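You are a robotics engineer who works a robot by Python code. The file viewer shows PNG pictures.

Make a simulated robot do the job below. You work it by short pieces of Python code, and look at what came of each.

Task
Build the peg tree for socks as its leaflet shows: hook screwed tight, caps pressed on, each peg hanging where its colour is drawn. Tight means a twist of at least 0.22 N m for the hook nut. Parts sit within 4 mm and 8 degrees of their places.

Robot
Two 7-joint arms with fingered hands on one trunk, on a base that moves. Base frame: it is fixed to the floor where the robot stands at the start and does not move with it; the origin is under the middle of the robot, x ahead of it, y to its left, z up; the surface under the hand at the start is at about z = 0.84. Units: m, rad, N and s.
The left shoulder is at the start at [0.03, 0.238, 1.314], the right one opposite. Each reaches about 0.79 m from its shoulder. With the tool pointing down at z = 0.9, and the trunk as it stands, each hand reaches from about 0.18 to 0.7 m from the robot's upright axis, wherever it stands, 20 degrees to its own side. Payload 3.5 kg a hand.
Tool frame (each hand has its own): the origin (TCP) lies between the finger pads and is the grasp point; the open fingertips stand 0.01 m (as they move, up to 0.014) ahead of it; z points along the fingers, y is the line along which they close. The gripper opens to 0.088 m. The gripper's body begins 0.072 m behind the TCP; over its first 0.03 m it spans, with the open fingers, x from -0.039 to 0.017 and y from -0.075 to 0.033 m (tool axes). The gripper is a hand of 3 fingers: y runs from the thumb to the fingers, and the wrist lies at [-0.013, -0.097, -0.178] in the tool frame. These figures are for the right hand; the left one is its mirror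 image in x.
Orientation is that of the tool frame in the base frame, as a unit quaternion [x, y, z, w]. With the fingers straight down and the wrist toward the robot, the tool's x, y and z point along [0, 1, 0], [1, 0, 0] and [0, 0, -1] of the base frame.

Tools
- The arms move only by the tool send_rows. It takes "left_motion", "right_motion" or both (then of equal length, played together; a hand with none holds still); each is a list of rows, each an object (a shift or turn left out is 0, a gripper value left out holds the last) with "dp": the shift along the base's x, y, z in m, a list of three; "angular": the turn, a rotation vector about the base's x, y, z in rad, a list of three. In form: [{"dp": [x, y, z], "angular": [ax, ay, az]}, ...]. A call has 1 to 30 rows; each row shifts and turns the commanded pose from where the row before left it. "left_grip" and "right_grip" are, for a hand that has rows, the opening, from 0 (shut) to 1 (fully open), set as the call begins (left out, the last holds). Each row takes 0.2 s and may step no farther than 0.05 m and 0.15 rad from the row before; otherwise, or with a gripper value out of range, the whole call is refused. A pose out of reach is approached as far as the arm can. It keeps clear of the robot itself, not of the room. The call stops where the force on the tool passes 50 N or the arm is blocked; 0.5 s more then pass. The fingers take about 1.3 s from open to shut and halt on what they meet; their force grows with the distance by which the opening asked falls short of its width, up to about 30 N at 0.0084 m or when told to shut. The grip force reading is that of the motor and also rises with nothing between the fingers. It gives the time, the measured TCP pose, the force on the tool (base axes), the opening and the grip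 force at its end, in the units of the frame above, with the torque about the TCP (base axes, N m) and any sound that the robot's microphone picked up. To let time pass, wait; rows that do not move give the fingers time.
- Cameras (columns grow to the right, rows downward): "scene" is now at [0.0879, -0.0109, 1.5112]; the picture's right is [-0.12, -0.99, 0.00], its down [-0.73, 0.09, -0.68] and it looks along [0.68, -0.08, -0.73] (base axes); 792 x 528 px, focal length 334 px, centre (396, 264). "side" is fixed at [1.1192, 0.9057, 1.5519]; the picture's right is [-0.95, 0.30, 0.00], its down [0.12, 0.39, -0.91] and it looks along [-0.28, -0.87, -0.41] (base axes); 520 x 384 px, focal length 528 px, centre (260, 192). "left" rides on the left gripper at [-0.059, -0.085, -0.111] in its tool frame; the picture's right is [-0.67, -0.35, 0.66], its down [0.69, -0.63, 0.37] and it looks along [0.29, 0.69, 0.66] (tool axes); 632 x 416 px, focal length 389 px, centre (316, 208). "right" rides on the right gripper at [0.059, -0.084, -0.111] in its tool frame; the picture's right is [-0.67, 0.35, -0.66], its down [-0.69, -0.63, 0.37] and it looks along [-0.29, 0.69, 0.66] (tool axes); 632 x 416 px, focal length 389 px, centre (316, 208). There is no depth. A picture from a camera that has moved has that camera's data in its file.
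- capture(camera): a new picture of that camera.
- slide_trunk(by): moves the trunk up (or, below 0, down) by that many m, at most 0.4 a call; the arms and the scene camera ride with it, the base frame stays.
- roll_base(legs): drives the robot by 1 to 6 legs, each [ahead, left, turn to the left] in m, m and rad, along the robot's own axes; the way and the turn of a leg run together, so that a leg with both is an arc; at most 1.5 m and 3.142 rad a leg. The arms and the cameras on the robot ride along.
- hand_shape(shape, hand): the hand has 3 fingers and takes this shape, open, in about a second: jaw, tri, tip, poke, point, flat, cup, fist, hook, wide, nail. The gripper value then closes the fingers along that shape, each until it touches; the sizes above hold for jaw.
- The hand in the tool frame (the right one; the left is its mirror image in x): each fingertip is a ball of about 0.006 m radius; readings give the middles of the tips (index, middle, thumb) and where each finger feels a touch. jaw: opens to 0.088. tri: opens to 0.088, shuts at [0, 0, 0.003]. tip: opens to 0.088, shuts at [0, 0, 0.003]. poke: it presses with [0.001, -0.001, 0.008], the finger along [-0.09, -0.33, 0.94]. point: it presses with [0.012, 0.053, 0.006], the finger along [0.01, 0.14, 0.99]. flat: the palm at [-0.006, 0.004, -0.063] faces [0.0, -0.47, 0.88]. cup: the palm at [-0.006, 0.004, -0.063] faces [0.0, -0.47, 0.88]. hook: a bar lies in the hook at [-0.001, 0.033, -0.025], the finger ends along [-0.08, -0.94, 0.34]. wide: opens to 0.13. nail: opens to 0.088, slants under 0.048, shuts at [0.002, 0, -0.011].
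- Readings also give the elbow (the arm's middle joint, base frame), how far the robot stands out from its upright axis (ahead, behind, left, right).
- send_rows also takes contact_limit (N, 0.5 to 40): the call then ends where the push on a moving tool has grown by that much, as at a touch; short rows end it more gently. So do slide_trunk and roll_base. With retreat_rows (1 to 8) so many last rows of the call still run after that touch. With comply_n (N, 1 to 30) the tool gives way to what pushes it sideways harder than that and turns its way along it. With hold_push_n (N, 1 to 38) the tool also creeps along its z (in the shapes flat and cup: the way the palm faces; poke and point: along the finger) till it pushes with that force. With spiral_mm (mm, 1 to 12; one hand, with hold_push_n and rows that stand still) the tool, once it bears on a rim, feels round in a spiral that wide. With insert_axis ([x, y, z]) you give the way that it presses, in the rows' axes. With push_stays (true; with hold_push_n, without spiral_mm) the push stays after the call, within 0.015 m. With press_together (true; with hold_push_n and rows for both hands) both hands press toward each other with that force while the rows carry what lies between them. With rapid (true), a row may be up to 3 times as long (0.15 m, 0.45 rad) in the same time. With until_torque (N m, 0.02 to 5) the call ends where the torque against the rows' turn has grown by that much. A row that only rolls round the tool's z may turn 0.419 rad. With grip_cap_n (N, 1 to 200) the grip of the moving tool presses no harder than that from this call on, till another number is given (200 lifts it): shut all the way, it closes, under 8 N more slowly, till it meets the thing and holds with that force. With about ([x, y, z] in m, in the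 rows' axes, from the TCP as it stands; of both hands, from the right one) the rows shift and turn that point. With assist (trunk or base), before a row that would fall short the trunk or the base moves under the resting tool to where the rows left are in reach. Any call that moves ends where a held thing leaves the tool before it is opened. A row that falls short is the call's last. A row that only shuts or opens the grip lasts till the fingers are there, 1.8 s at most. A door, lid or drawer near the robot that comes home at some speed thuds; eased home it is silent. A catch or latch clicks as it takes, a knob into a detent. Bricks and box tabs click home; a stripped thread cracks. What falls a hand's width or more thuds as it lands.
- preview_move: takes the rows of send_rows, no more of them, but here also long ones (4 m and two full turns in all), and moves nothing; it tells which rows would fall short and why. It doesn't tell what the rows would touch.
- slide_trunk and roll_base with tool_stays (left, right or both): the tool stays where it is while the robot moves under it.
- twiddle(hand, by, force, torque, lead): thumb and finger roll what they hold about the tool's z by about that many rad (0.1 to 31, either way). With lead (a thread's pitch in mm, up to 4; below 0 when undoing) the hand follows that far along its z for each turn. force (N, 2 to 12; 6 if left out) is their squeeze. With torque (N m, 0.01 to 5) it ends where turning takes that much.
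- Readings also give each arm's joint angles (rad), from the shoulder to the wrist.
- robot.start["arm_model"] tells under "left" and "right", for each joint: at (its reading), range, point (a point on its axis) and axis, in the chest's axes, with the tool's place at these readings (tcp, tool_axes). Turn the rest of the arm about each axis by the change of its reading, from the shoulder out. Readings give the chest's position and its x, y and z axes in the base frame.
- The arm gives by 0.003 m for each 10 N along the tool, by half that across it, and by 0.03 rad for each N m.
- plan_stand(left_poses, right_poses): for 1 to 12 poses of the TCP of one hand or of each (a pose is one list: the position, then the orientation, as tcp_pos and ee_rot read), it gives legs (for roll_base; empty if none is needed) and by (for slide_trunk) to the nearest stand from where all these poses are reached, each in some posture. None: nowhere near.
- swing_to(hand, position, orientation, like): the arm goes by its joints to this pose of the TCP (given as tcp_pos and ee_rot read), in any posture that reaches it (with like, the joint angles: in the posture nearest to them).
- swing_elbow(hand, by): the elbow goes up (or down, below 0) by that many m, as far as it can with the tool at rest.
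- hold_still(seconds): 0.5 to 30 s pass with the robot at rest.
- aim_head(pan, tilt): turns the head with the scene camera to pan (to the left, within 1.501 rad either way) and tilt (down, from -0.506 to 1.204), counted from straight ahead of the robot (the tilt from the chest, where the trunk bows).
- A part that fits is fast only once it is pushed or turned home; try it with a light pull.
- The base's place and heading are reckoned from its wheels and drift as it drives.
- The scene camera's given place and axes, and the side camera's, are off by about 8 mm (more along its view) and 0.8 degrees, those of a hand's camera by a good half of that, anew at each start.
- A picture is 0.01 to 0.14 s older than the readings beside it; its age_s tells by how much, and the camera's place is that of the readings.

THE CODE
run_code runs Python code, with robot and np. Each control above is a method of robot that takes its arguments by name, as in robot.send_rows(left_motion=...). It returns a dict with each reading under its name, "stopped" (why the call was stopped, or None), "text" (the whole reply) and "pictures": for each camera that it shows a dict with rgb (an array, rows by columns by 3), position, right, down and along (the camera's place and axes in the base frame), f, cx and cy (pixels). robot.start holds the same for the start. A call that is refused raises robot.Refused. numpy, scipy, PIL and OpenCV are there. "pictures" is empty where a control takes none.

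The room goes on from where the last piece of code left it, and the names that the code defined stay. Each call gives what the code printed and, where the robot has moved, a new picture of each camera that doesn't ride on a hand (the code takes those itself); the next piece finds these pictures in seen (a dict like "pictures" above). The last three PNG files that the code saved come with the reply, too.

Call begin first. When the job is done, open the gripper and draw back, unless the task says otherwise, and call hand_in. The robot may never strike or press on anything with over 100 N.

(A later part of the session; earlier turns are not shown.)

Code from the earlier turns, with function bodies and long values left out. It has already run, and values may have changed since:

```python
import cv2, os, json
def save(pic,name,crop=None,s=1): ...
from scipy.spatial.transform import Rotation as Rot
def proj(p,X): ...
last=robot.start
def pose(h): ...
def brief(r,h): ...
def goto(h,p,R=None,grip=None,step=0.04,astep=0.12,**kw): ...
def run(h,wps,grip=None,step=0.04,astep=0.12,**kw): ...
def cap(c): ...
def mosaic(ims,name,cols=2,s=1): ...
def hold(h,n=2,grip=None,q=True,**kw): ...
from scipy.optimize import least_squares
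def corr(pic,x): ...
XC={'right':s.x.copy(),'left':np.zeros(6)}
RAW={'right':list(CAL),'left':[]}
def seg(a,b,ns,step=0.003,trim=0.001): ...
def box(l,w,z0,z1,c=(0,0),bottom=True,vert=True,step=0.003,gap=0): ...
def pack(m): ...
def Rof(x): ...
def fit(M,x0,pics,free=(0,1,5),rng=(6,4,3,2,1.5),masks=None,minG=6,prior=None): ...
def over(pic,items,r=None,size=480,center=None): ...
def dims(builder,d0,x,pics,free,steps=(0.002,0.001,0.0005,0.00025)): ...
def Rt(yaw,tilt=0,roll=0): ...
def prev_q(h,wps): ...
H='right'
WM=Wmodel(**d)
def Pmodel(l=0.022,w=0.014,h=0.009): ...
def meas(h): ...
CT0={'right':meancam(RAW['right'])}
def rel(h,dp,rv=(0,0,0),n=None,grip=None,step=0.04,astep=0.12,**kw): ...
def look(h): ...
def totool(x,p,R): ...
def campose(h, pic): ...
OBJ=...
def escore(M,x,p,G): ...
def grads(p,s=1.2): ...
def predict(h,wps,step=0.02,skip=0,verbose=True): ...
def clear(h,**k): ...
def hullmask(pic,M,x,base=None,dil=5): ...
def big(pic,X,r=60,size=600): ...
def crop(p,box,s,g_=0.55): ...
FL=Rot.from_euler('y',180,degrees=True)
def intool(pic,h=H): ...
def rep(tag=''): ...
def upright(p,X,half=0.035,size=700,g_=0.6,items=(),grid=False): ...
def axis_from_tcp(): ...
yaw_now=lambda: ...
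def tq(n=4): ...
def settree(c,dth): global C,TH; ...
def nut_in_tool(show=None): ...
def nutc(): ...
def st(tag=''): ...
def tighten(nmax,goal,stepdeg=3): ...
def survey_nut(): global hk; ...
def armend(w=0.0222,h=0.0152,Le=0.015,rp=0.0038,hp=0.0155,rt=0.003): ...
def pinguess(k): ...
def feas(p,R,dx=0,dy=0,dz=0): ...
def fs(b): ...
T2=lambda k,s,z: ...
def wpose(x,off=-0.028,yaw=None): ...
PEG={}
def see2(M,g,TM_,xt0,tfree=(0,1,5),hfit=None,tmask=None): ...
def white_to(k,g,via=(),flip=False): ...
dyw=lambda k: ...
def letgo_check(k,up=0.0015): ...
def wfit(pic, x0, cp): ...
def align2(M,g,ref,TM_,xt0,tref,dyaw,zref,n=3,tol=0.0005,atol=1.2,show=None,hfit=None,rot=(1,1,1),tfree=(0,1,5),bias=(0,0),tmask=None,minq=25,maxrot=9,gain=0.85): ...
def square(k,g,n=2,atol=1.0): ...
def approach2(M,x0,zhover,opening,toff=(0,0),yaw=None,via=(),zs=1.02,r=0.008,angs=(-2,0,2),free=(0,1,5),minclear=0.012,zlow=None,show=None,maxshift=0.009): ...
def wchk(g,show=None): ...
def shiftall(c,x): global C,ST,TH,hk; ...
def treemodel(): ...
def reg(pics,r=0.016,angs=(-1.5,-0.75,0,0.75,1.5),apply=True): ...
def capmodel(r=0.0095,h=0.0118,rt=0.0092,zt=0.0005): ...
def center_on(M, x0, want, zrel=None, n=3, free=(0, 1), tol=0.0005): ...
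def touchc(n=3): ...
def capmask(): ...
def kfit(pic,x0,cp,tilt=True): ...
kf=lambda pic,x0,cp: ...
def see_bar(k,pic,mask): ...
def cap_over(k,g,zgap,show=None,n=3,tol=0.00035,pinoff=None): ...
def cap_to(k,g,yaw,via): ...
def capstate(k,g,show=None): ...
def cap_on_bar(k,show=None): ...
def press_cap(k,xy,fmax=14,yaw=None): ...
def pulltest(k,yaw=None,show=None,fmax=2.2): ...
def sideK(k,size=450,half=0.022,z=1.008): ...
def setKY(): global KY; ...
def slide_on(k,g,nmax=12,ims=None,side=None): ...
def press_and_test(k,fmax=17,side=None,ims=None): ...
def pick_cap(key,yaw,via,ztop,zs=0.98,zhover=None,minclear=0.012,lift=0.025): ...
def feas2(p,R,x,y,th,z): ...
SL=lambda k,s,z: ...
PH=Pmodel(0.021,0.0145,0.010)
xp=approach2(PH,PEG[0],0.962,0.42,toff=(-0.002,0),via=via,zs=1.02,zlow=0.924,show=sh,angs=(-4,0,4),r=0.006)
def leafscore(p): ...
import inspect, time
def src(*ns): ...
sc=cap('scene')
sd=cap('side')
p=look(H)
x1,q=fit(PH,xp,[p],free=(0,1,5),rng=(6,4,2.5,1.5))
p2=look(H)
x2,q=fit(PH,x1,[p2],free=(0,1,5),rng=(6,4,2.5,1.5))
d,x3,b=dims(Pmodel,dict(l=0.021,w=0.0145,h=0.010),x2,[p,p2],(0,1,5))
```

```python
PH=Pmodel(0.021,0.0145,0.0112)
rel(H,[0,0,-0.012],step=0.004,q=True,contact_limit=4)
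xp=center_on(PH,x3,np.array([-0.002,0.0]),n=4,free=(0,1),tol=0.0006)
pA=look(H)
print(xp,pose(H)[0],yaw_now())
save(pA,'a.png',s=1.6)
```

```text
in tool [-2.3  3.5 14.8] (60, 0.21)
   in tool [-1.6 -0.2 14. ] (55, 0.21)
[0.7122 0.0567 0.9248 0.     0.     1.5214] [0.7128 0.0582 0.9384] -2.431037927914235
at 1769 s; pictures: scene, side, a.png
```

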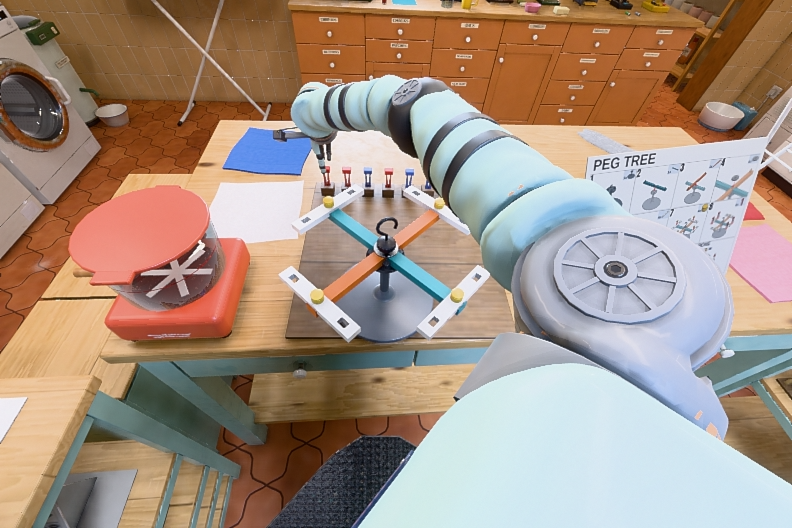

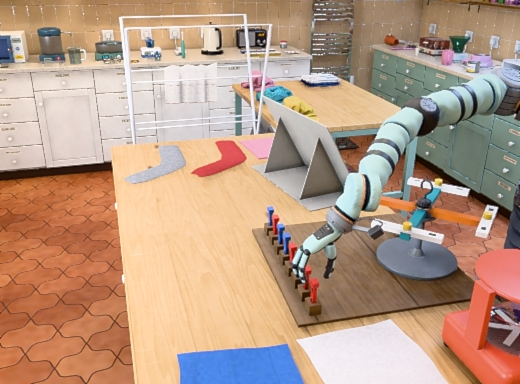

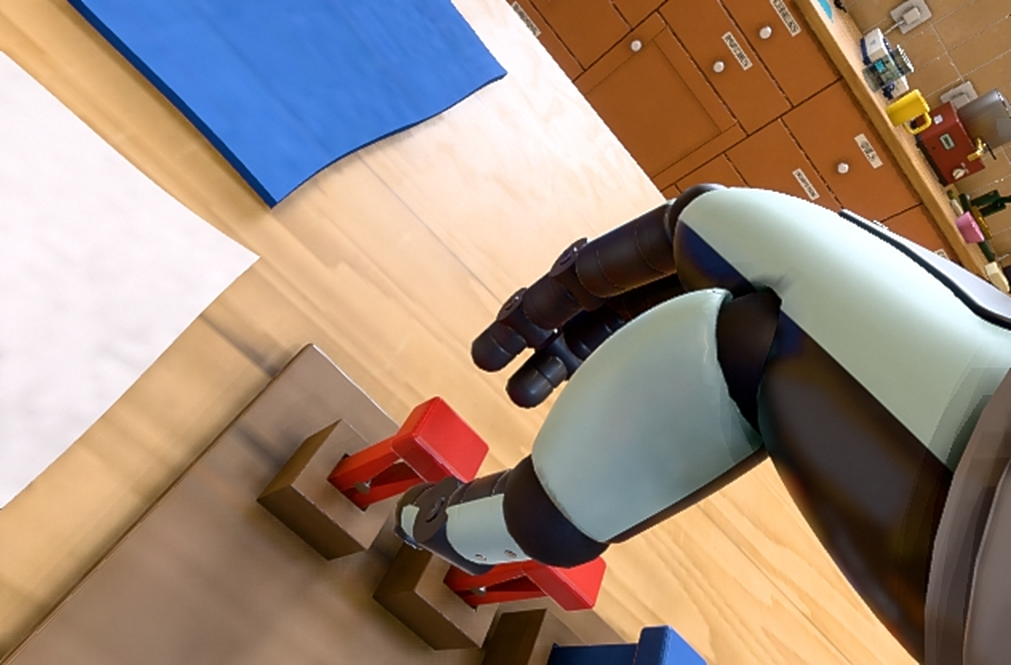

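```python
z0=meas(H)[0][2]
r=rel(H,[0,0,-(z0-0.9240)],step=0.003,q=True,contact_limit=3);print(r['stopped'],meas(H)[0],last['right_fingertips'])
xp=center_on(PH,xp,np.array([-0.002,0.0]),n=2,free=(0,1),tol=0.0009)
pB=look(H)
for k in range(4):
    r=hold(H,1,0.0,grip_cap_n=5)
    if r['right_gripper_force']>3: break
brief(r,H);print(r.get('right_touch'),r['right_fingertips'])
pC=look(H)
mosaic([big(pB,xp[:3],r=100),big(pC,xp[:3],r=100)],'a.png',2)
print(clear(H))
```

```text
None [0.713  0.058  0.9238] [[0.0048, 0.024, 0.0041], [-0.0102, 0.0238, 0.0028], [-0.0003, -0.0264, 0.003]]
   in tool [-2.1 -0.2 -0.5] (60, 0.2)
right pos [0.7131 0.0581 0.9235] rpy [ 0.1 -0.2 -2.4] F [0.4, -0.4, -0.6] T [-0.04, -0.01, 0.01] w 0.0105 gf 5.3 stop None
[[0.0053, 0.0048, 0.0032], [-0.0103, 0.0047, 0.0031], [0.0004, -0.0119, 0.0027]] [[0.0051, 0.0075, 0.004], [-0.0092, 0.0094, 0.0022], [-0.0003, -0.0158, 0.0028]]
tree 0.071 leaf 0.301 app 0.146 elbow [0.3884, -0.1016, 1.2027]
at 1773 s; pictures: scene, side, a.png
```

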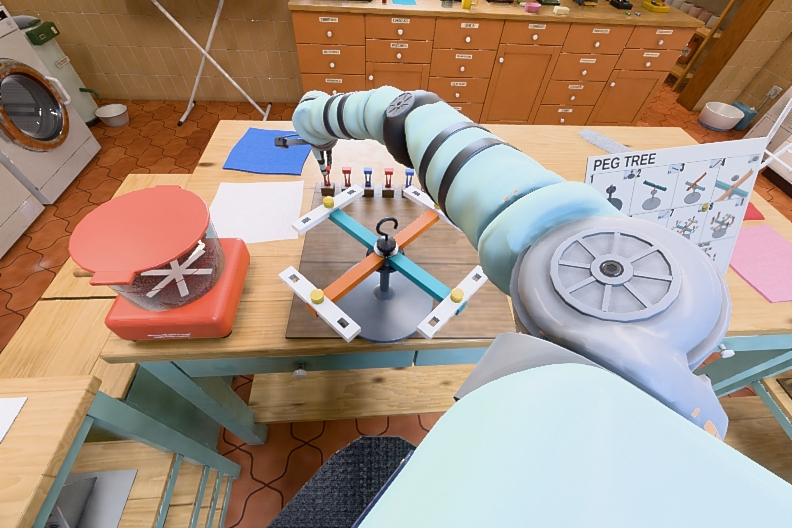

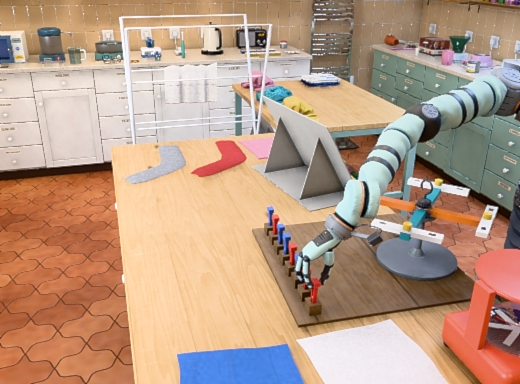

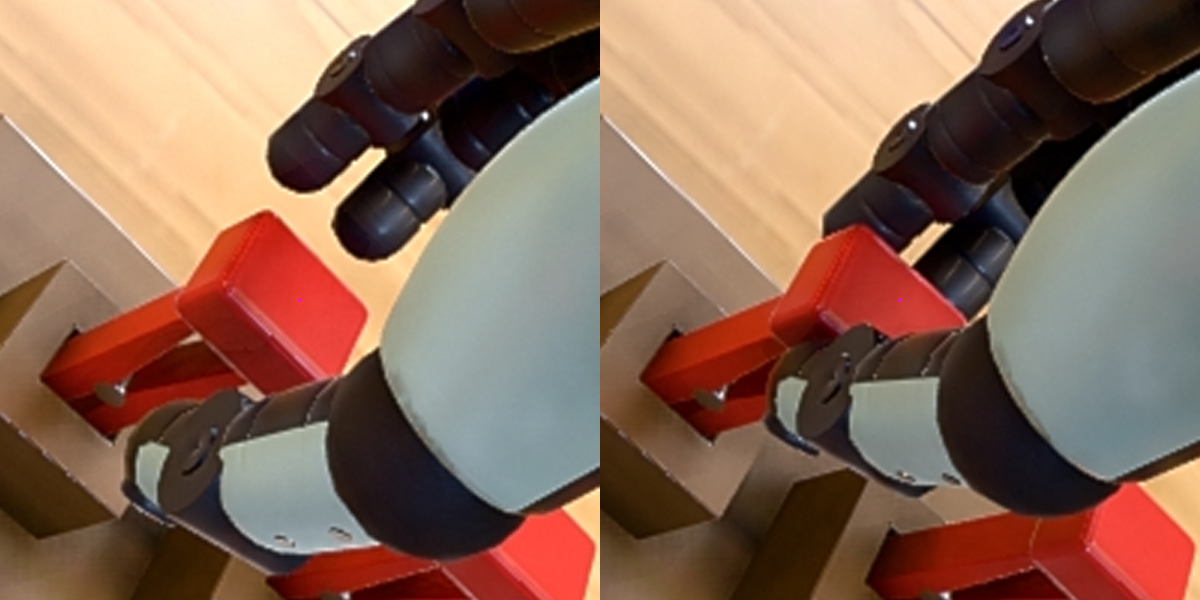

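```python
r=rel(H,pose(H)[1].apply([0,0.0025,0]),q=True);hold(H,2);rep()
ims=[big(look(H),xp[:3]-[0,0,0.02],r=100,size=450)]
for dz in (0.008,0.012,0.02,0.02):
    r=rel(H,[0,0,dz],step=0.003,q=True,contact_limit=3);rep();print(last.get('right_touch'))
    p=look(H);ims.append(big(p,pose(H)[0]-[0,0,0.025],r=100,size=450))
    if r['stopped']: break
mosaic(ims,'a.png',3)
```

```text
[0.7157 0.058  0.9236] F [-0.07, 0.52, -0.38] T [0.02, -0.03, 0.0] w 0.0104  
 [0.7158 0.058  0.933 ] F None T [-0.03, 0.03, 0.02] w 0.0104  
[[0.0053, 0.0054, 0.0038], [-0.01, 0.0047, 0.0027], [0.0, -0.0107, 0.0037]]
 [0.7162 0.0577 0.9434] F None T [-0.03, 0.01, -0.03] w 0.0104  
[[0.0045, 0.0045, 0.0038], [-0.0098, 0.0046, 0.0037], [-0.0004, -0.0112, 0.0024]]
 [0.7154 0.0571 0.9664] F None T [-0.01, -0.01, 0.0] w 0.0104  
[[0.0048, 0.0046, 0.0041], [-0.0096, 0.0052, 0.0021], [-0.0006, -0.0109, 0.0028]]
 [0.7156 0.057  0.9855] F None T [0.04, 0.01, -0.02] w 0.0104  
[[0.0051, 0.0054, 0.0039], [-0.01, 0.0051, 0.0027], [0.0001, -0.0104, 0.0026]]
at 1781 s; pictures: scene, side, a.png
```

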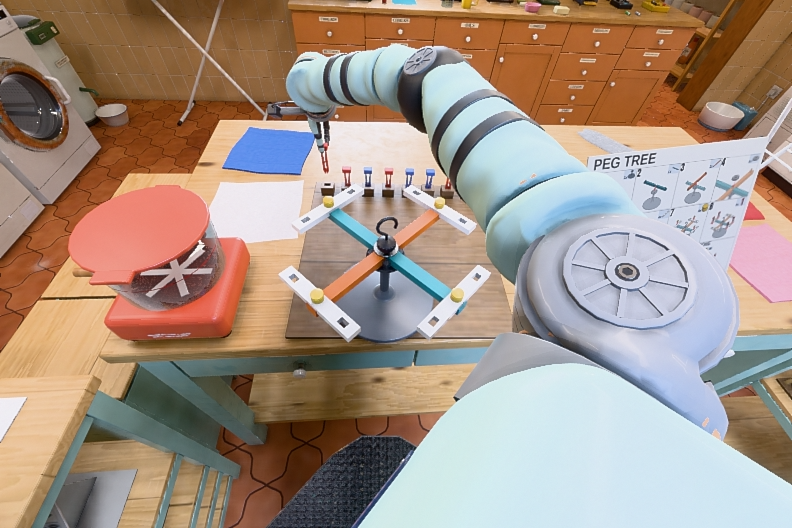

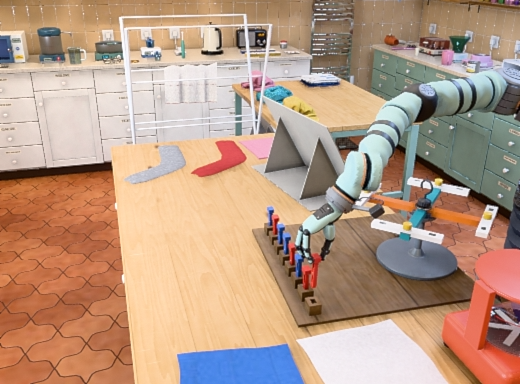

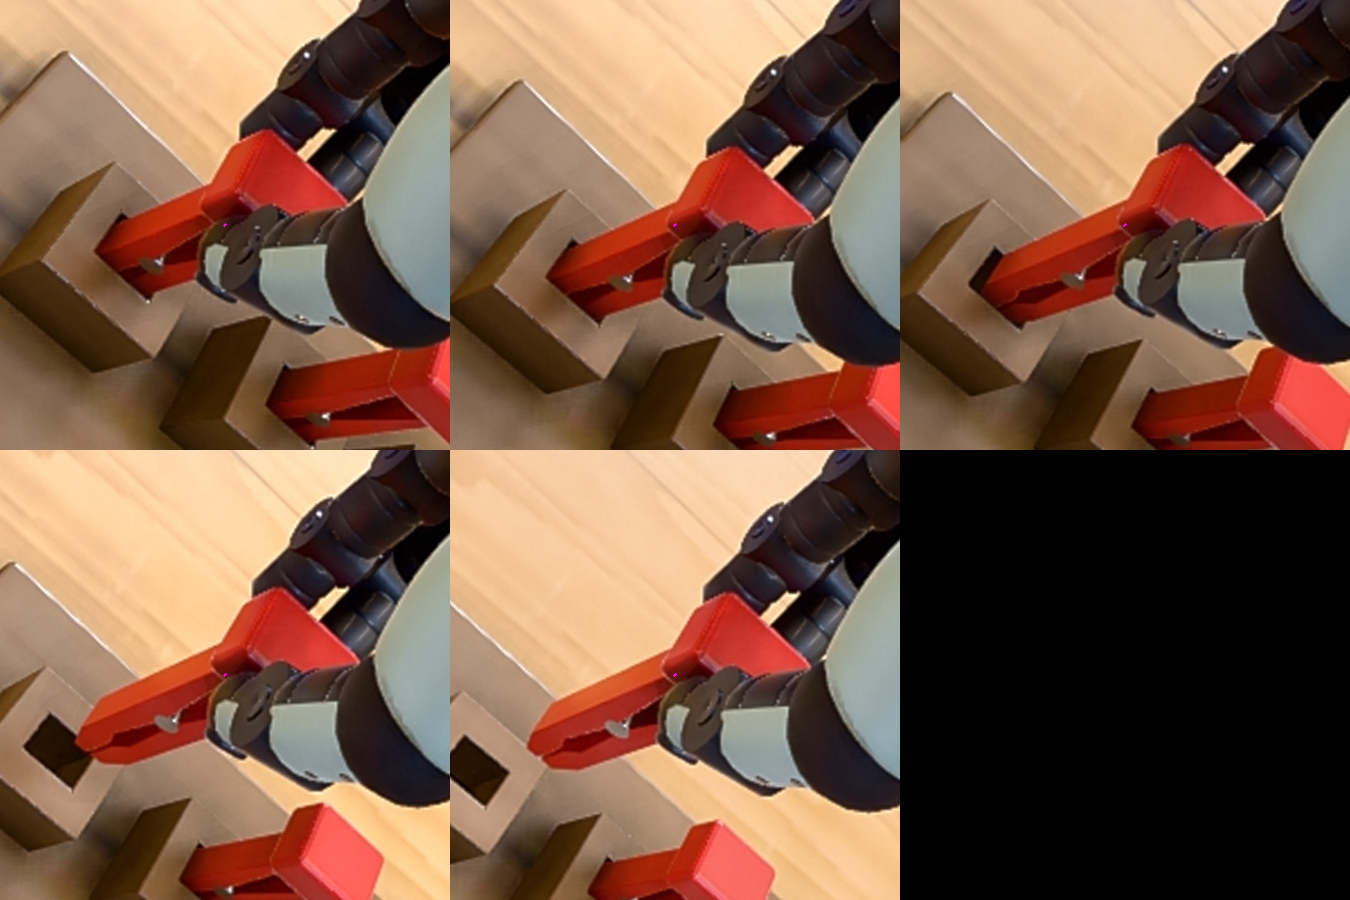

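```python
pD=RAW[H][-2];pD=corr(pD,XC[H])
pE=look(H)
r=rel(H,[0,0,0.03],step=0.01,q=True);
pF=look(H)
cp=campose(H,pF)
save(crop(pF,(185,230,335,350),9,0.8),'a.png')
print(pose(H)[0],last['right_touch'])
sc=cap('scene');sd=cap('side')
X=pose(H)[0]-[0,0,0.03]
mosaic([upright(corr(sc,XC['scene']) if 'scene' in XC else sc,X,half=0.06,size=600,g_=0.9),upright(corr(sd,XC['side']) if 'side' in XC else sd,X,half=0.06,size=600,g_=0.9)],'b.png',2);print(XC.keys())
```

```text
[0.7162 0.0577 1.0162] [[0.0053, 0.0049, 0.0044], [-0.0098, 0.0056, 0.0042], [-0.0003, -0.0112, 0.0032]]
dict_keys(['right', 'left'])
at 1783 s; pictures: scene, side, a.png, b.png
```

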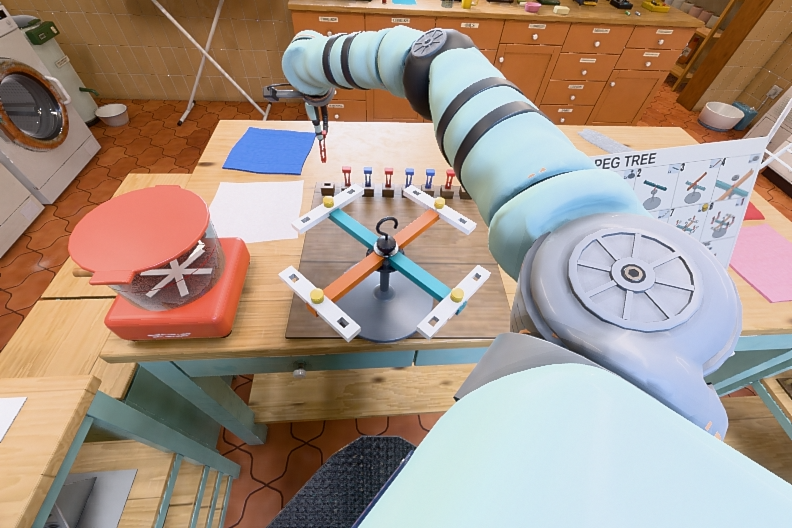

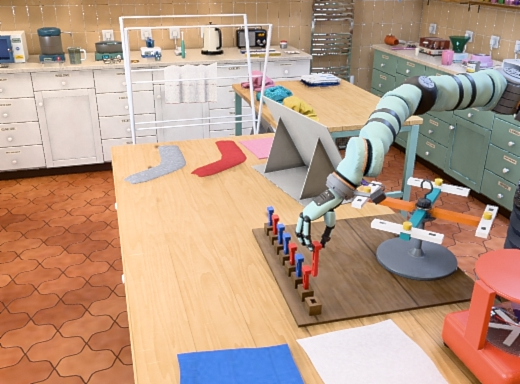

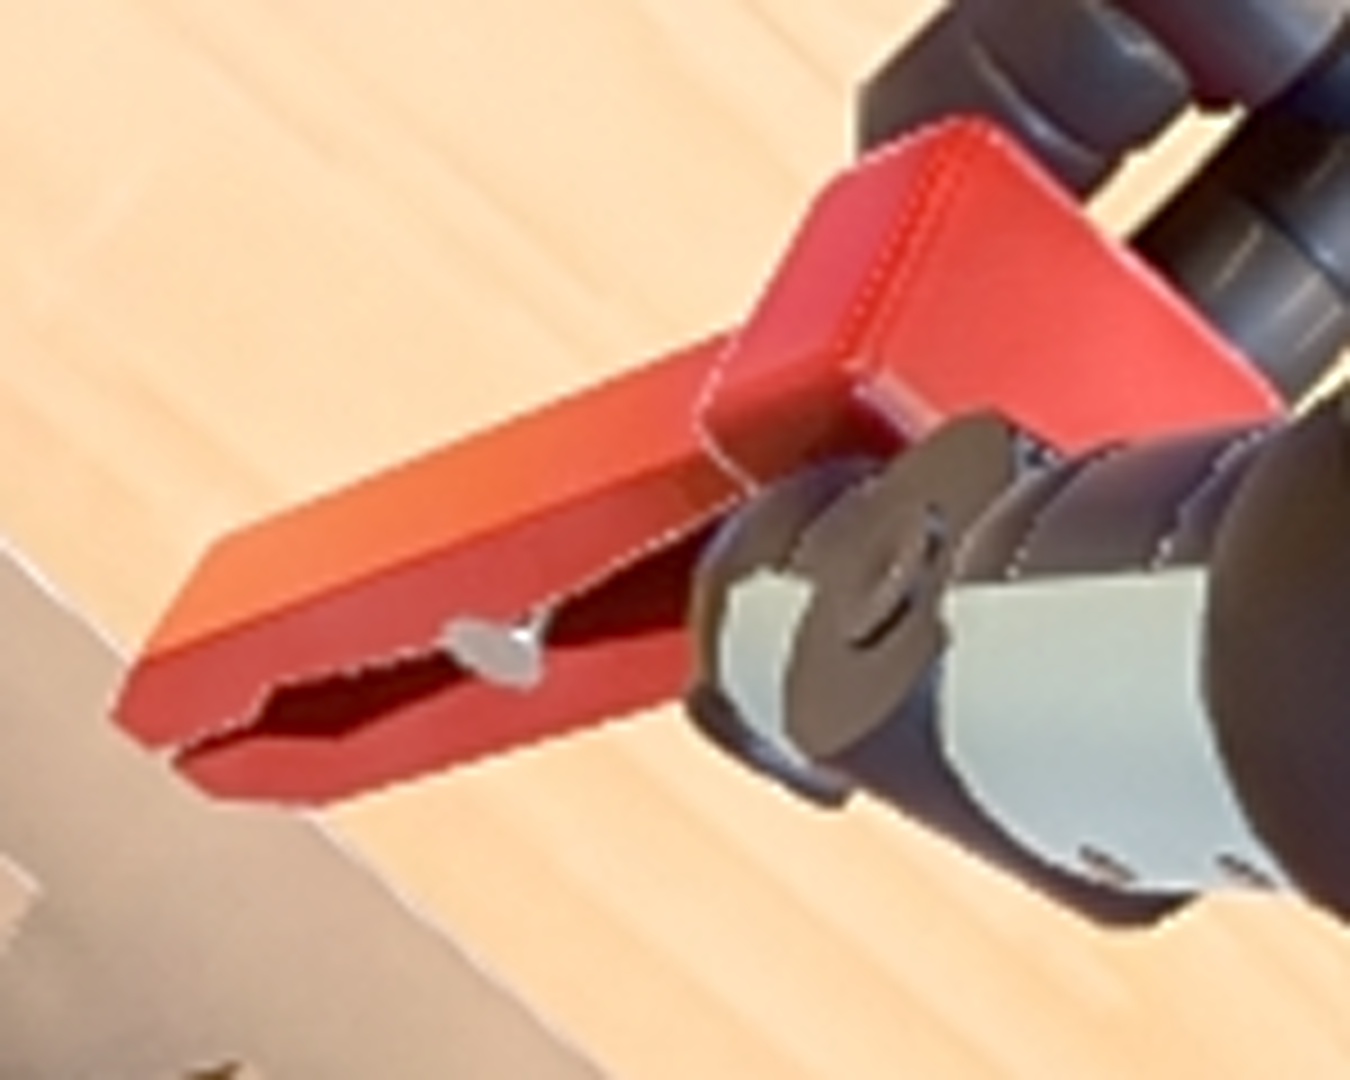

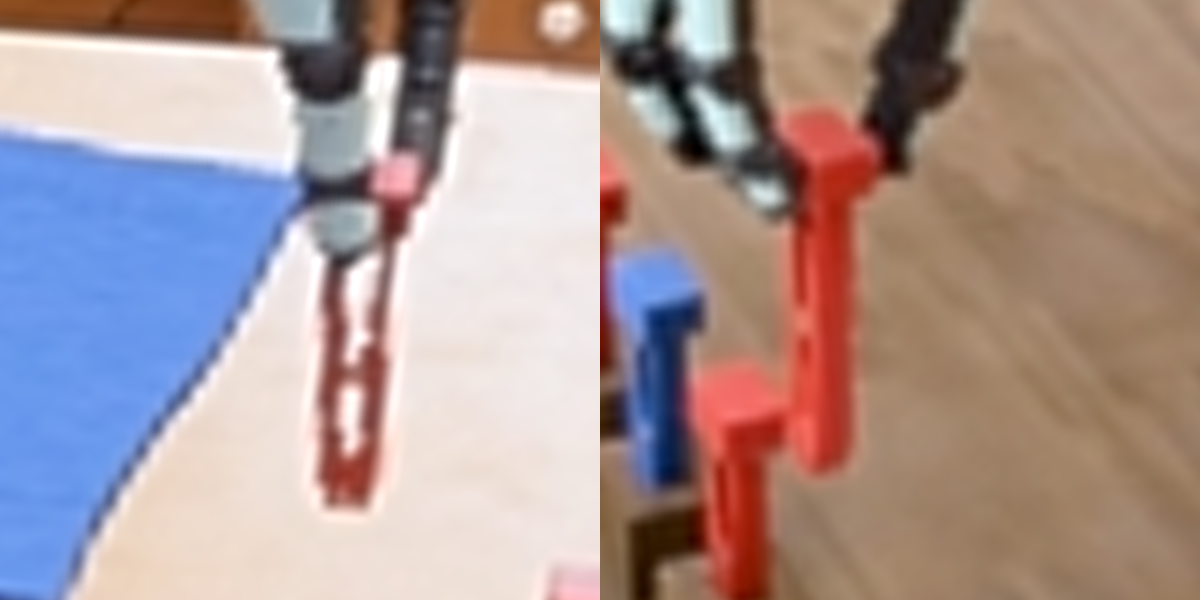

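```python
def pegmodel(l=0.021,w=0.0145,h=0.0112,bw=0.014,bt=0.009,zt=0.068,tw=0.009,L=0.076,zp=0.045,rp=0.0024,head=True):
    m=box(l,w,-h,0,step=0.0015) if head else []
    for sx in(1,-1):
        for sy in(1,-1):
            m+=seg([sx*bw/2,sy*bt/2,-0.026],[sx*bw/2,sy*bt/2,-zt],[(sx,0,0),(0,sy,0)],0.002)
            m+=seg([sx*bw/2,sy*bt/2,-zt],[sx*tw/2,sy*bt/2,-L],[(sx*0.9,0,-0.45),(0,sy,0)],0.0012)
        m+=seg([sx*bw/2,-bt/2,-zt],[sx*bw/2,bt/2,-zt],[(sx,0,0),(sx,0,0)],0.001)
    for sy in(1,-1):
        m+=seg([-tw/2,sy*bt/2,-L],[tw/2,sy*bt/2,-L],[(0,sy,0),(0,sy,0)],0.0008)
    return pack(m)
tF=intool(pF)
cl={'cf':(213,545),'cn':(140,665),'tl':(110,716),'tr':(215,800),'cr':(318,805),'pin':(490,652),'h1':(975,112),'h2':(858,365),'h3':(693,420),'h4':(830,178)}
cl={k:np.array(v)/9+[185,230] for k,v in cl.items()}
def ppts(d):
    bw,bt,zt,tw,L,zp=d;l,w,h=0.021,0.0145,0.0112
    return {'cf':(-bw/2,bt/2,-zt),'cn':(-bw/2,-bt/2,-zt),'tl':(-tw/2,-bt/2,-L),'tr':(tw/2,-bt/2,-L),'cr':(bw/2,-bt/2,-zt),'pin':(0,-bt/2-0.0003,-zp),'h1':(-l/2,w/2,0),'h2':(-l/2,-w/2,0),'h3':(-l/2,-w/2,-h),'h4':(-l/2,w/2,-h)}
for Lfix in (0.072,0.076,0.080):
    def rs_(v):
        x=v[:6];P_=ppts(v[6:]);return np.r_[np.concatenate([proj(tF,Rof(x).apply(P_[k])+x[:3])-cl[k] for k in cl]),(x[1]+0.003)*3000,(v[10]-Lfix)*1e4]
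    so=least_squares(rs_,np.r_[0.002,-0.003,0,0,0,0,0.014,0.009,0.068,0.009,0.076,0.045])
    print((so.x[:3]*1000).round(1),np.degrees(so.x[3:6]).round(1),(so.x[6:]*1000).round(1),np.abs(so.fun).max().round(2),so.cost.round(2))
# pin height from the picture in the holder
save(crop(pB,(200,220,350,340),9,0.8),'a.png')
xB,q=fit(PH,xp,[dict(pB,mask=None)],free=(0,1,5),rng=(3,2,1.5));print(xB,q,totool(xB,*campose(H,pB))[0])
```

```text
[ 2.4 -3.   1.8] [-1.6  3.1  2.1] [12.9  7.9 65.3  7.8 72.  40.9] 1.16 1.93
[ 2.4 -2.9  1.9] [-0.2  2.   2.4] [13.1  8.  68.6  7.9 76.  42.6] 1.11 1.34
[ 2.3 -2.9  2. ] [1.1 1.  2.6] [13.3  8.1 72.   8.  80.  44.4] 1.06 1.56
[0.7127 0.0559 0.9248 0.     0.     1.516 ] (62, 0.23) [-0.0021 -0.0002 -0.0004]
at 1783 s; pictures: a.png
```

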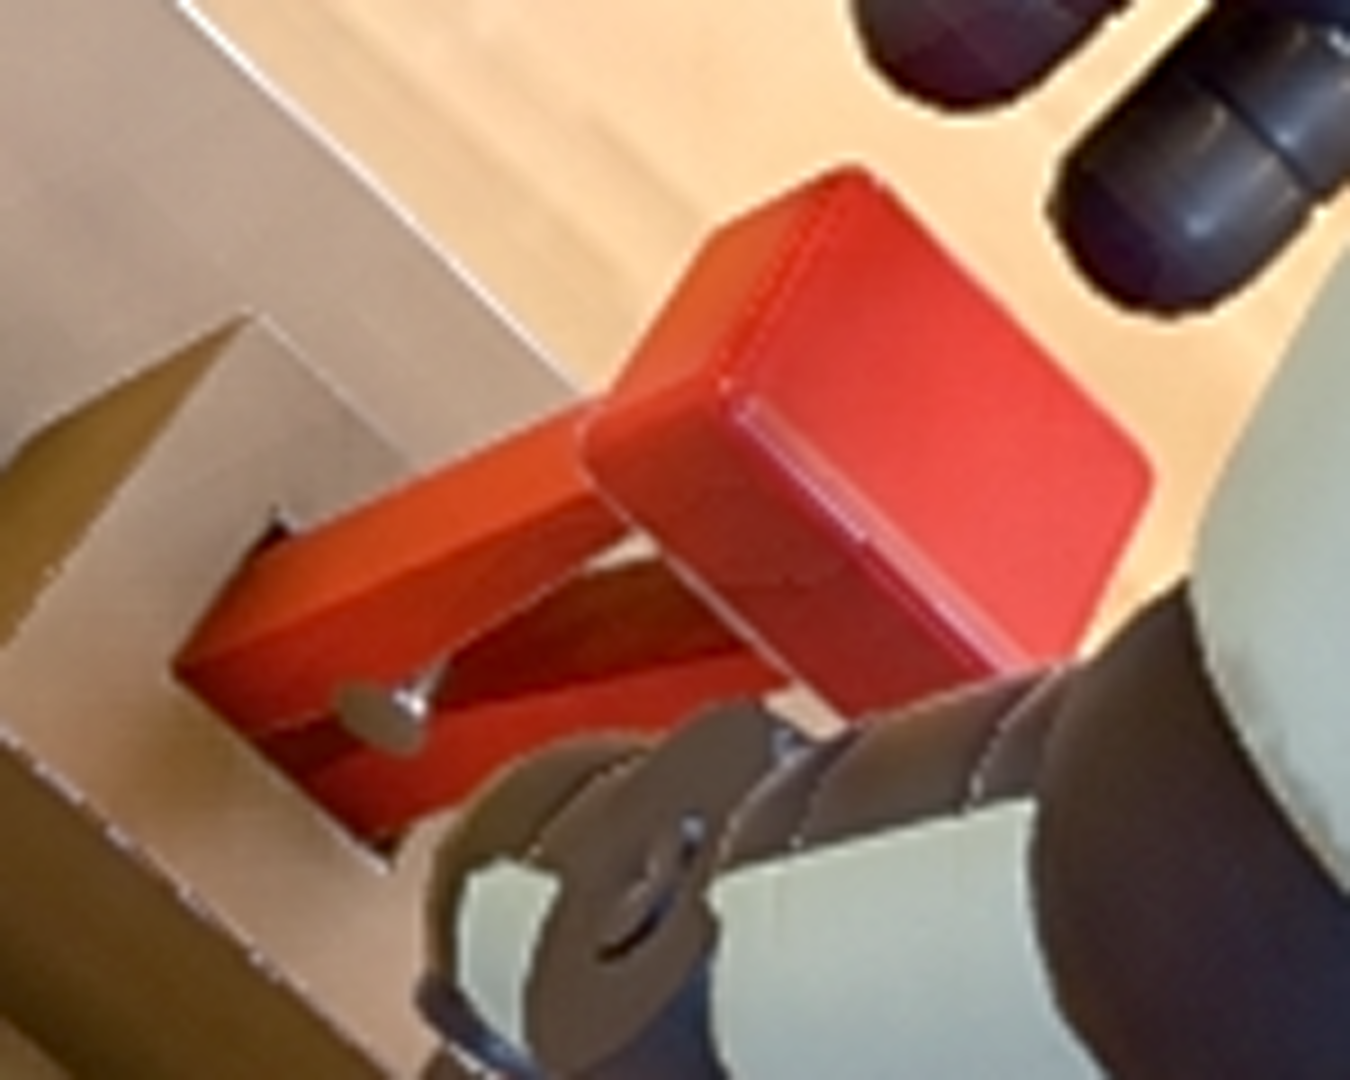

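```python
pin=np.array([385,712])/9+[200,220]
def rs_(v): return proj(pB,Rof(xB).apply([v[1],0.0043,-v[0]])+xB[:3])-pin
so=least_squares(rs_,[0.043,0]);print('zp, x off',so.x)
def rs_(v): return proj(pB,Rof(xB).apply([0,v[1],-v[0]])+xB[:3])-pin
so=least_squares(rs_,[0.043,0.004]);print('zp, y off',so.x)
PD=dict(bw=0.0131,bt=0.008,zt=0.0686,tw=0.0079,L=0.076)
PG=pegmodel(**PD)
p_,R_=meas(H)
xw=np.r_[p_+(R_*FL).apply([0.0024,-0.003,0.0019]),(R_*FL*Rot.from_euler('xyz',[-0.2,2,2.4],degrees=True)).as_euler('xyz')]
ims=[]
for nm in('side','scene'):
    c_=cap(nm)
    for Lx in (0.072,0.074,0.076,0.078,0.080):
        M=pegmodel(**dict(PD,L=Lx,zt=Lx-0.0074))
        G=grads(c_,0.7);best=None
        for du in np.arange(-0.02,0.0201,0.001):
            for dv in np.arange(-0.02,0.0201,0.001):
                x=xw.copy();x[:3]+=du*c_['right']+dv*c_['down'];s_=escore(M,x,c_,G)
                if best is None or s_>best[0]: best=(s_,x)
        print(nm,Lx,round(best[0]/len(M[0]),3),((best[1]-xw)[:3]*1000).round(1))
        if Lx==0.076: ims.append(over(c_,[(M,best[1])],size=750,r=25))
mosaic(ims,'a.png',2)
```

```text
zp, x off [0.0419 0.0002]
zp, y off [0.0424 0.004 ]
side 0.072 3.762 [16.4 -7.7  5.5]
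side 0.074 3.787 [16.4 -7.7  5.5]
side 0.076 3.782 [16.4 -7.7  5.5]
side 0.078 3.756 [16.4 -7.7  5.5]
side 0.08 3.705 [16.4 -7.7  5.5]
scene 0.072 5.4 [ -3.7 -11.7  -1.3]
scene 0.074 5.368 [ -2.  -10.9  -0.1]
scene 0.076 5.318 [ -1.2 -10.9   0.5]
scene 0.078 5.244 [ -1.2 -10.9   0.5]
scene 0.08 5.211 [  2.  -10.1   3. ]
at 1783 s; pictures: a.png
```

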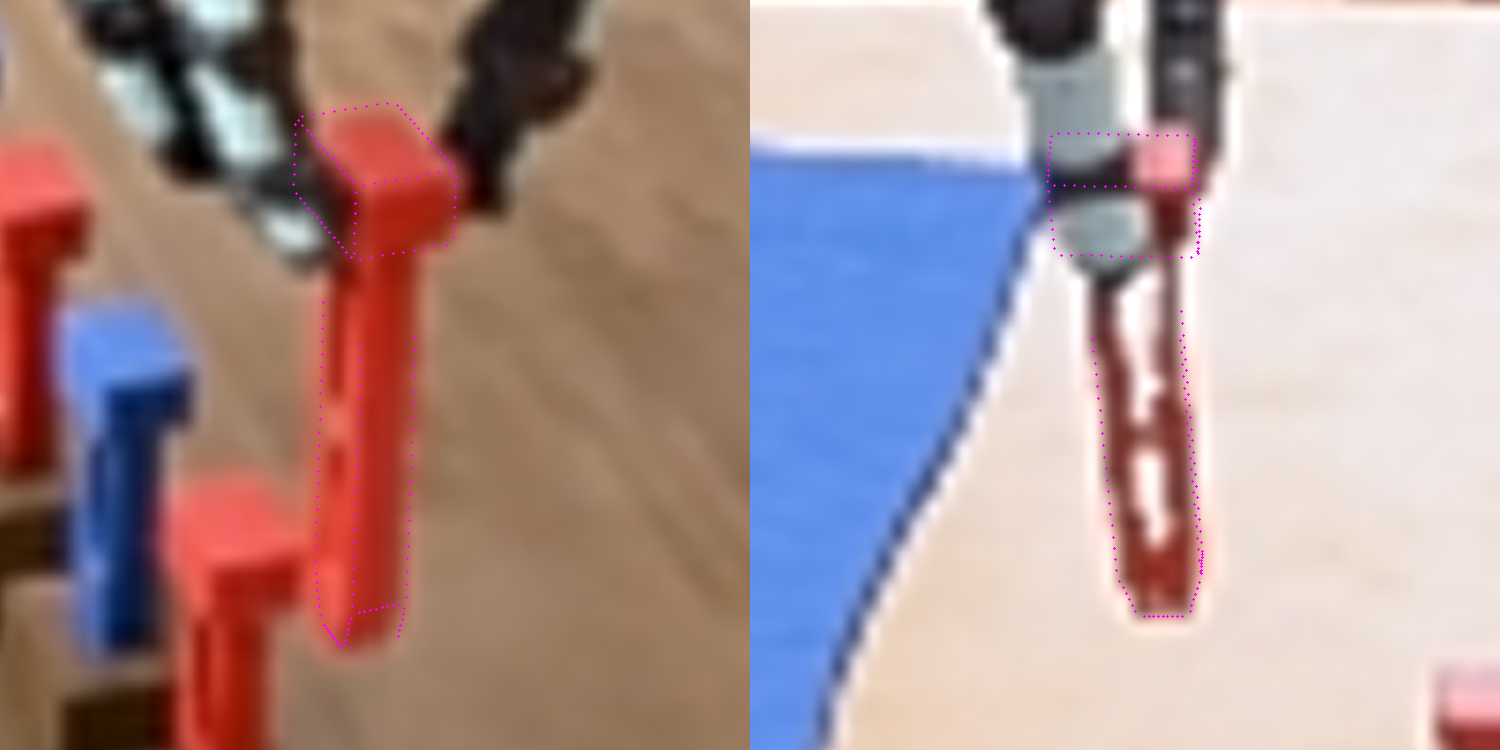

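```python
PD=dict(bw=0.0131,bt=0.008,zt=0.0678,tw=0.0079,L=0.075);PG=pegmodel(**PD);LP=PD['L']
def pegmask():
    m=np.zeros((416,632),np.uint8)+255
    c,A=CT0['right'];cam=corr(dict(position=c,right=A[0],down=A[1],along=A[2],f=389,cx=316,cy=208),XC[H])
    t=proj(cam,np.array([-0.0003,PGY[1],0.0028]))
    o=t-TH0
    poly=np.array([(259,310),(259,291),(270,281),(282,278),(294,272),(304,277),(332,272),(333,262),(365,215),(420,182),(425,108),(500,115),(632,190),(632,416),(330,416),(310,337),(275,323)],float)
    poly[:6]+=o;poly[-2:]+=o
    cv2.fillPoly(m,[poly.astype(np.int32)],0);return m
c,A=CT0['right'];cam=corr(dict(position=c,right=A[0],down=A[1],along=A[2],f=389,cx=316,cy=208),XC[H])
TH0=proj(cam,np.array([-0.0003,-0.0152,0.0028]));PGY=[-0.003,-0.0152]
def setPGY(n=4):
    v=[];w=[]
    for k in range(n):
        hold(H,1);T=np.array(last['right_touch'])
        if T.shape==(3,3): v.append((T[:2,1].mean()+T[2,1])/2)
        w.append(last['right_fingertips'][2][1])
    if v: PGY[0]=float(np.mean(v))
    PGY[1]=float(np.mean(w));print('head y in tool',np.round(PGY,4),len(v))
def pegfit(pic,x0,wide=False):
    t=intool(pic);t['mask']=pegmask();x0=np.array(x0,float);x0[1]=PGY[0]
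    starts=[x0]
    if wide:
        G=grads(t);cs=[]
        for a in np.arange(-9,9.1,1.5):
            for b in np.arange(-9,9.1,1.5):
                for dx in(-0.002,0,0.002):
                    for dz in (-0.002,0,0.002):
                        x=x0.copy();x[0]+=dx;x[2]+=dz;x[3:5]=np.radians([a,b]);cs.append((escore(PG,x,t,G),x))
        cs.sort(key=lambda c:-c[0]);starts+=[c[1] for c in cs[:3]]
    G=grads(t,0.7);out=[]
    for s_ in starts:
        x,q=fit(PG,s_,[t],free=(0,2,3,4,5),rng=(3,2,1.5));out.append((escore(PG,x,t,G),x,q))
    out.sort(key=lambda c:-c[0]);return out[0][1],out[0][2]
def pegworld(xi,cp):
    R=cp[1]*FL;return np.r_[cp[0]+R.apply(xi[:3]),(R*Rof(xi)).as_euler('xyz')]
def pstr(xi): return 'in hand %s mm %s deg tip %s'%((xi[:3]*1000).round(1),np.degrees(xi[3:]).round(1),((xi[:3]+Rof(xi).apply([0,0,-LP]))*1000).round(1))
setPGY()
p=look(H);xi,q=pegfit(p,np.r_[0.0024,-0.003,0.0019,np.radians([-0.5,2,2])],wide=True);print(pstr(xi),q)
t=intool(p);t2=dict(t,rgb=(t['rgb']*(0.6+0.4*(pegmask()[...,None]>0))).astype(np.uint8))
save(over(t2,[(PG,xi)],size=900,r=80),'a.png')
p0_=pose(H)[0]
S0=SL(0,1,1.11)
wps=[([p0_[0]-0.02,p0_[1],1.11],Rt(-2.4)),(S0,Rt(43)),(SL(0,1,1.09),Rt(43)),(SL(0,1,1.012),Rt(43))]
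predict(H,wps);print(prev_q(H,wps))
```

```text
head y in tool [-0.0028 -0.0149] 4
in hand [ 2.2 -2.8  1.7] mm [-0.7  2.3  1.8] deg tip [ -0.7  -3.8 -73.2] (137, 0.24)
  to [0.696 0.058 1.11 ] tree 0.144 (2) leaf 0.305 app 0.179 margin 0.73 err 0.0000 elbow [ 0.39 -0.15  1.32]
  to [0.446 0.074 1.11 ] tree 0.102 (0) leaf 0.265 app 0.126 margin 0.39 err 0.0000 elbow [ 0.36 -0.28  1.35]
  to [0.446 0.074 1.09 ] tree 0.082 (0) leaf 0.261 app 0.114 margin 0.38 err 0.0000 elbow [ 0.36 -0.28  1.35]
  to [0.446 0.074 1.012] tree 0.013 (0) leaf 0.242 app 0.093 margin 0.37 err 0.0000 elbow [ 0.38 -0.26  1.32]
every row is in reach
right fingertips at the last pose, as now bent (base frame): [[0.449, 0.083, 1.007], [0.46, 0.073, 1.007], [0.435, 0.063, 1.008]]
at 1784 s; pictures: scene, side, a.png
```

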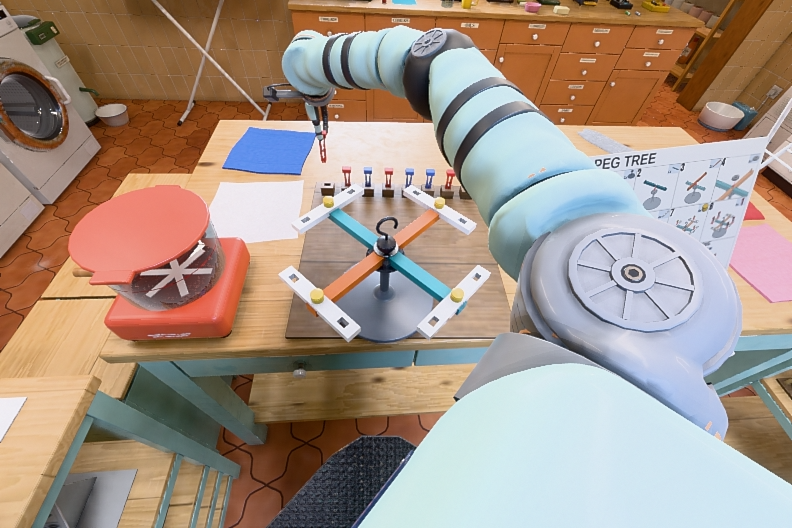

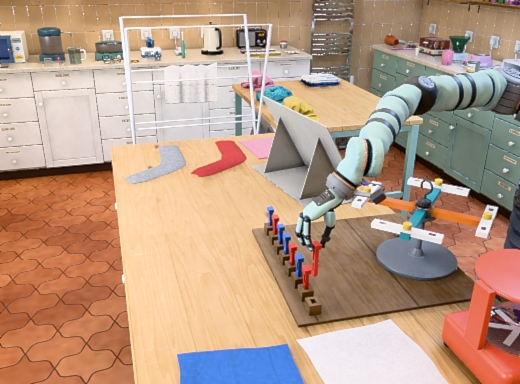

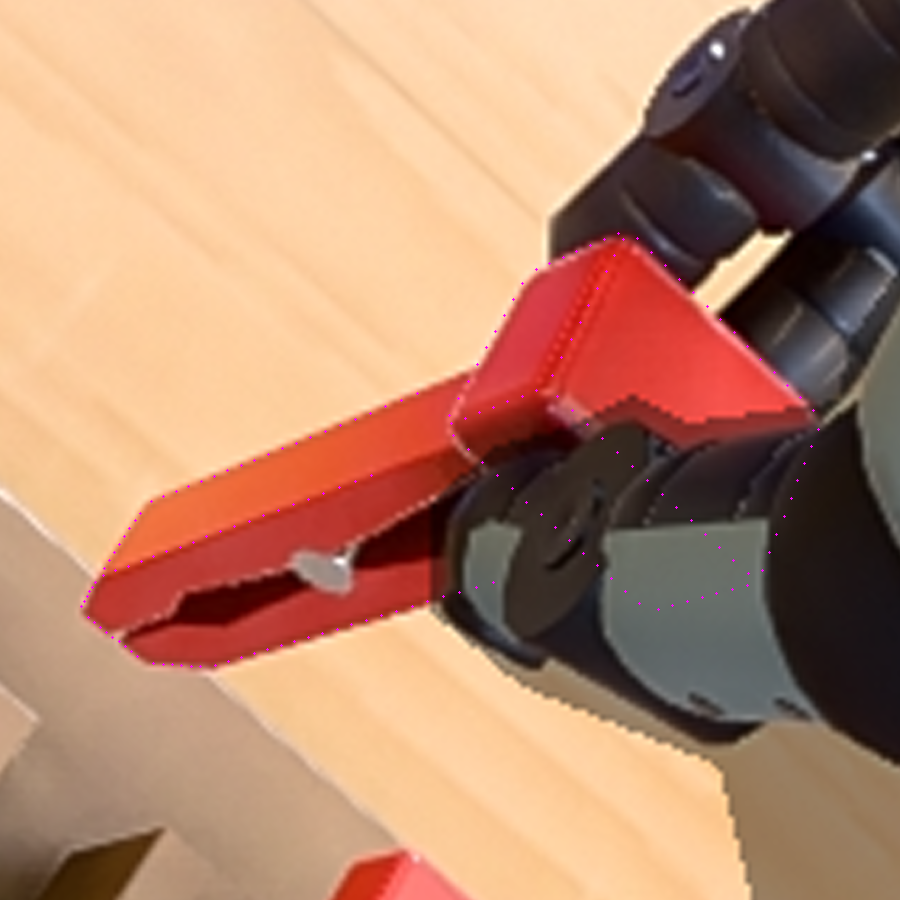

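```python
r=run(H,wps[:2],q=True,step=0.025,astep=0.08);rep()
r=goto(H,SL(0,1,1.097),Rt(43),q=True,step=0.008);rep()
def peg_see(k,s,xi,wide=False):
    pic=look(H);cp=campose(H,pic);xi,q=pegfit(pic,xi,wide);xw=pegworld(xi,cp)
    m=hullmask(pic,PG,xw,base=np.minimum(pegmask(),pic['mask']),dil=3)
    x0=OBJ['B%d'%k].copy();x0[3:5]=0
    xb,qb=fit(WM,x0,[pic],free=(0,1,5),rng=(7,4,2.5,1.5),masks=[m])
    return pic,cp,xi,q,xw,xb,qb,m
pic,cp,xi,q,xw,xb,qb,m=peg_see(0,1,xi)
print(pstr(xi),q);print(xb,qb,(xb-OBJ['B0'])[:3]*1000,clear(H))
xb2,q2=fit(WM,xb,[pic],free=(0,1,2,5),rng=(3,2,1.5),masks=[m]);print(xb2,q2)
mosaic([pic,over(pic,[(PG,xw),(WM,xb)],size=632,r=90,center=SL(0,1,1.01))],'a.png',2,s=1.3)
```

```text
[0.4457 0.0738 1.1079] F None T [-0.03, 0.03, -0.03] w 0.0096  
 [0.4456 0.074  1.0968] F None T [-0.02, 0.03, -0.01] w 0.0096  
in hand [ 1.4 -2.8  1.7] mm [-0.2 -0.5 -0.3] deg tip [  2.   -3.  -73.3] (138, 0.29)
[0.4835 0.0331 1.0033 0.     0.     2.3241] (141, 0.22) [0.3798 0.0397 0.    ] tree 0.089 leaf 0.265 app 0.119 elbow [0.3613, -0.2813, 1.3525]
[0.4834 0.033  1.0036 0.     0.     2.3242] (143, 0.2)
at 1789 s; pictures: scene, side, a.png
```

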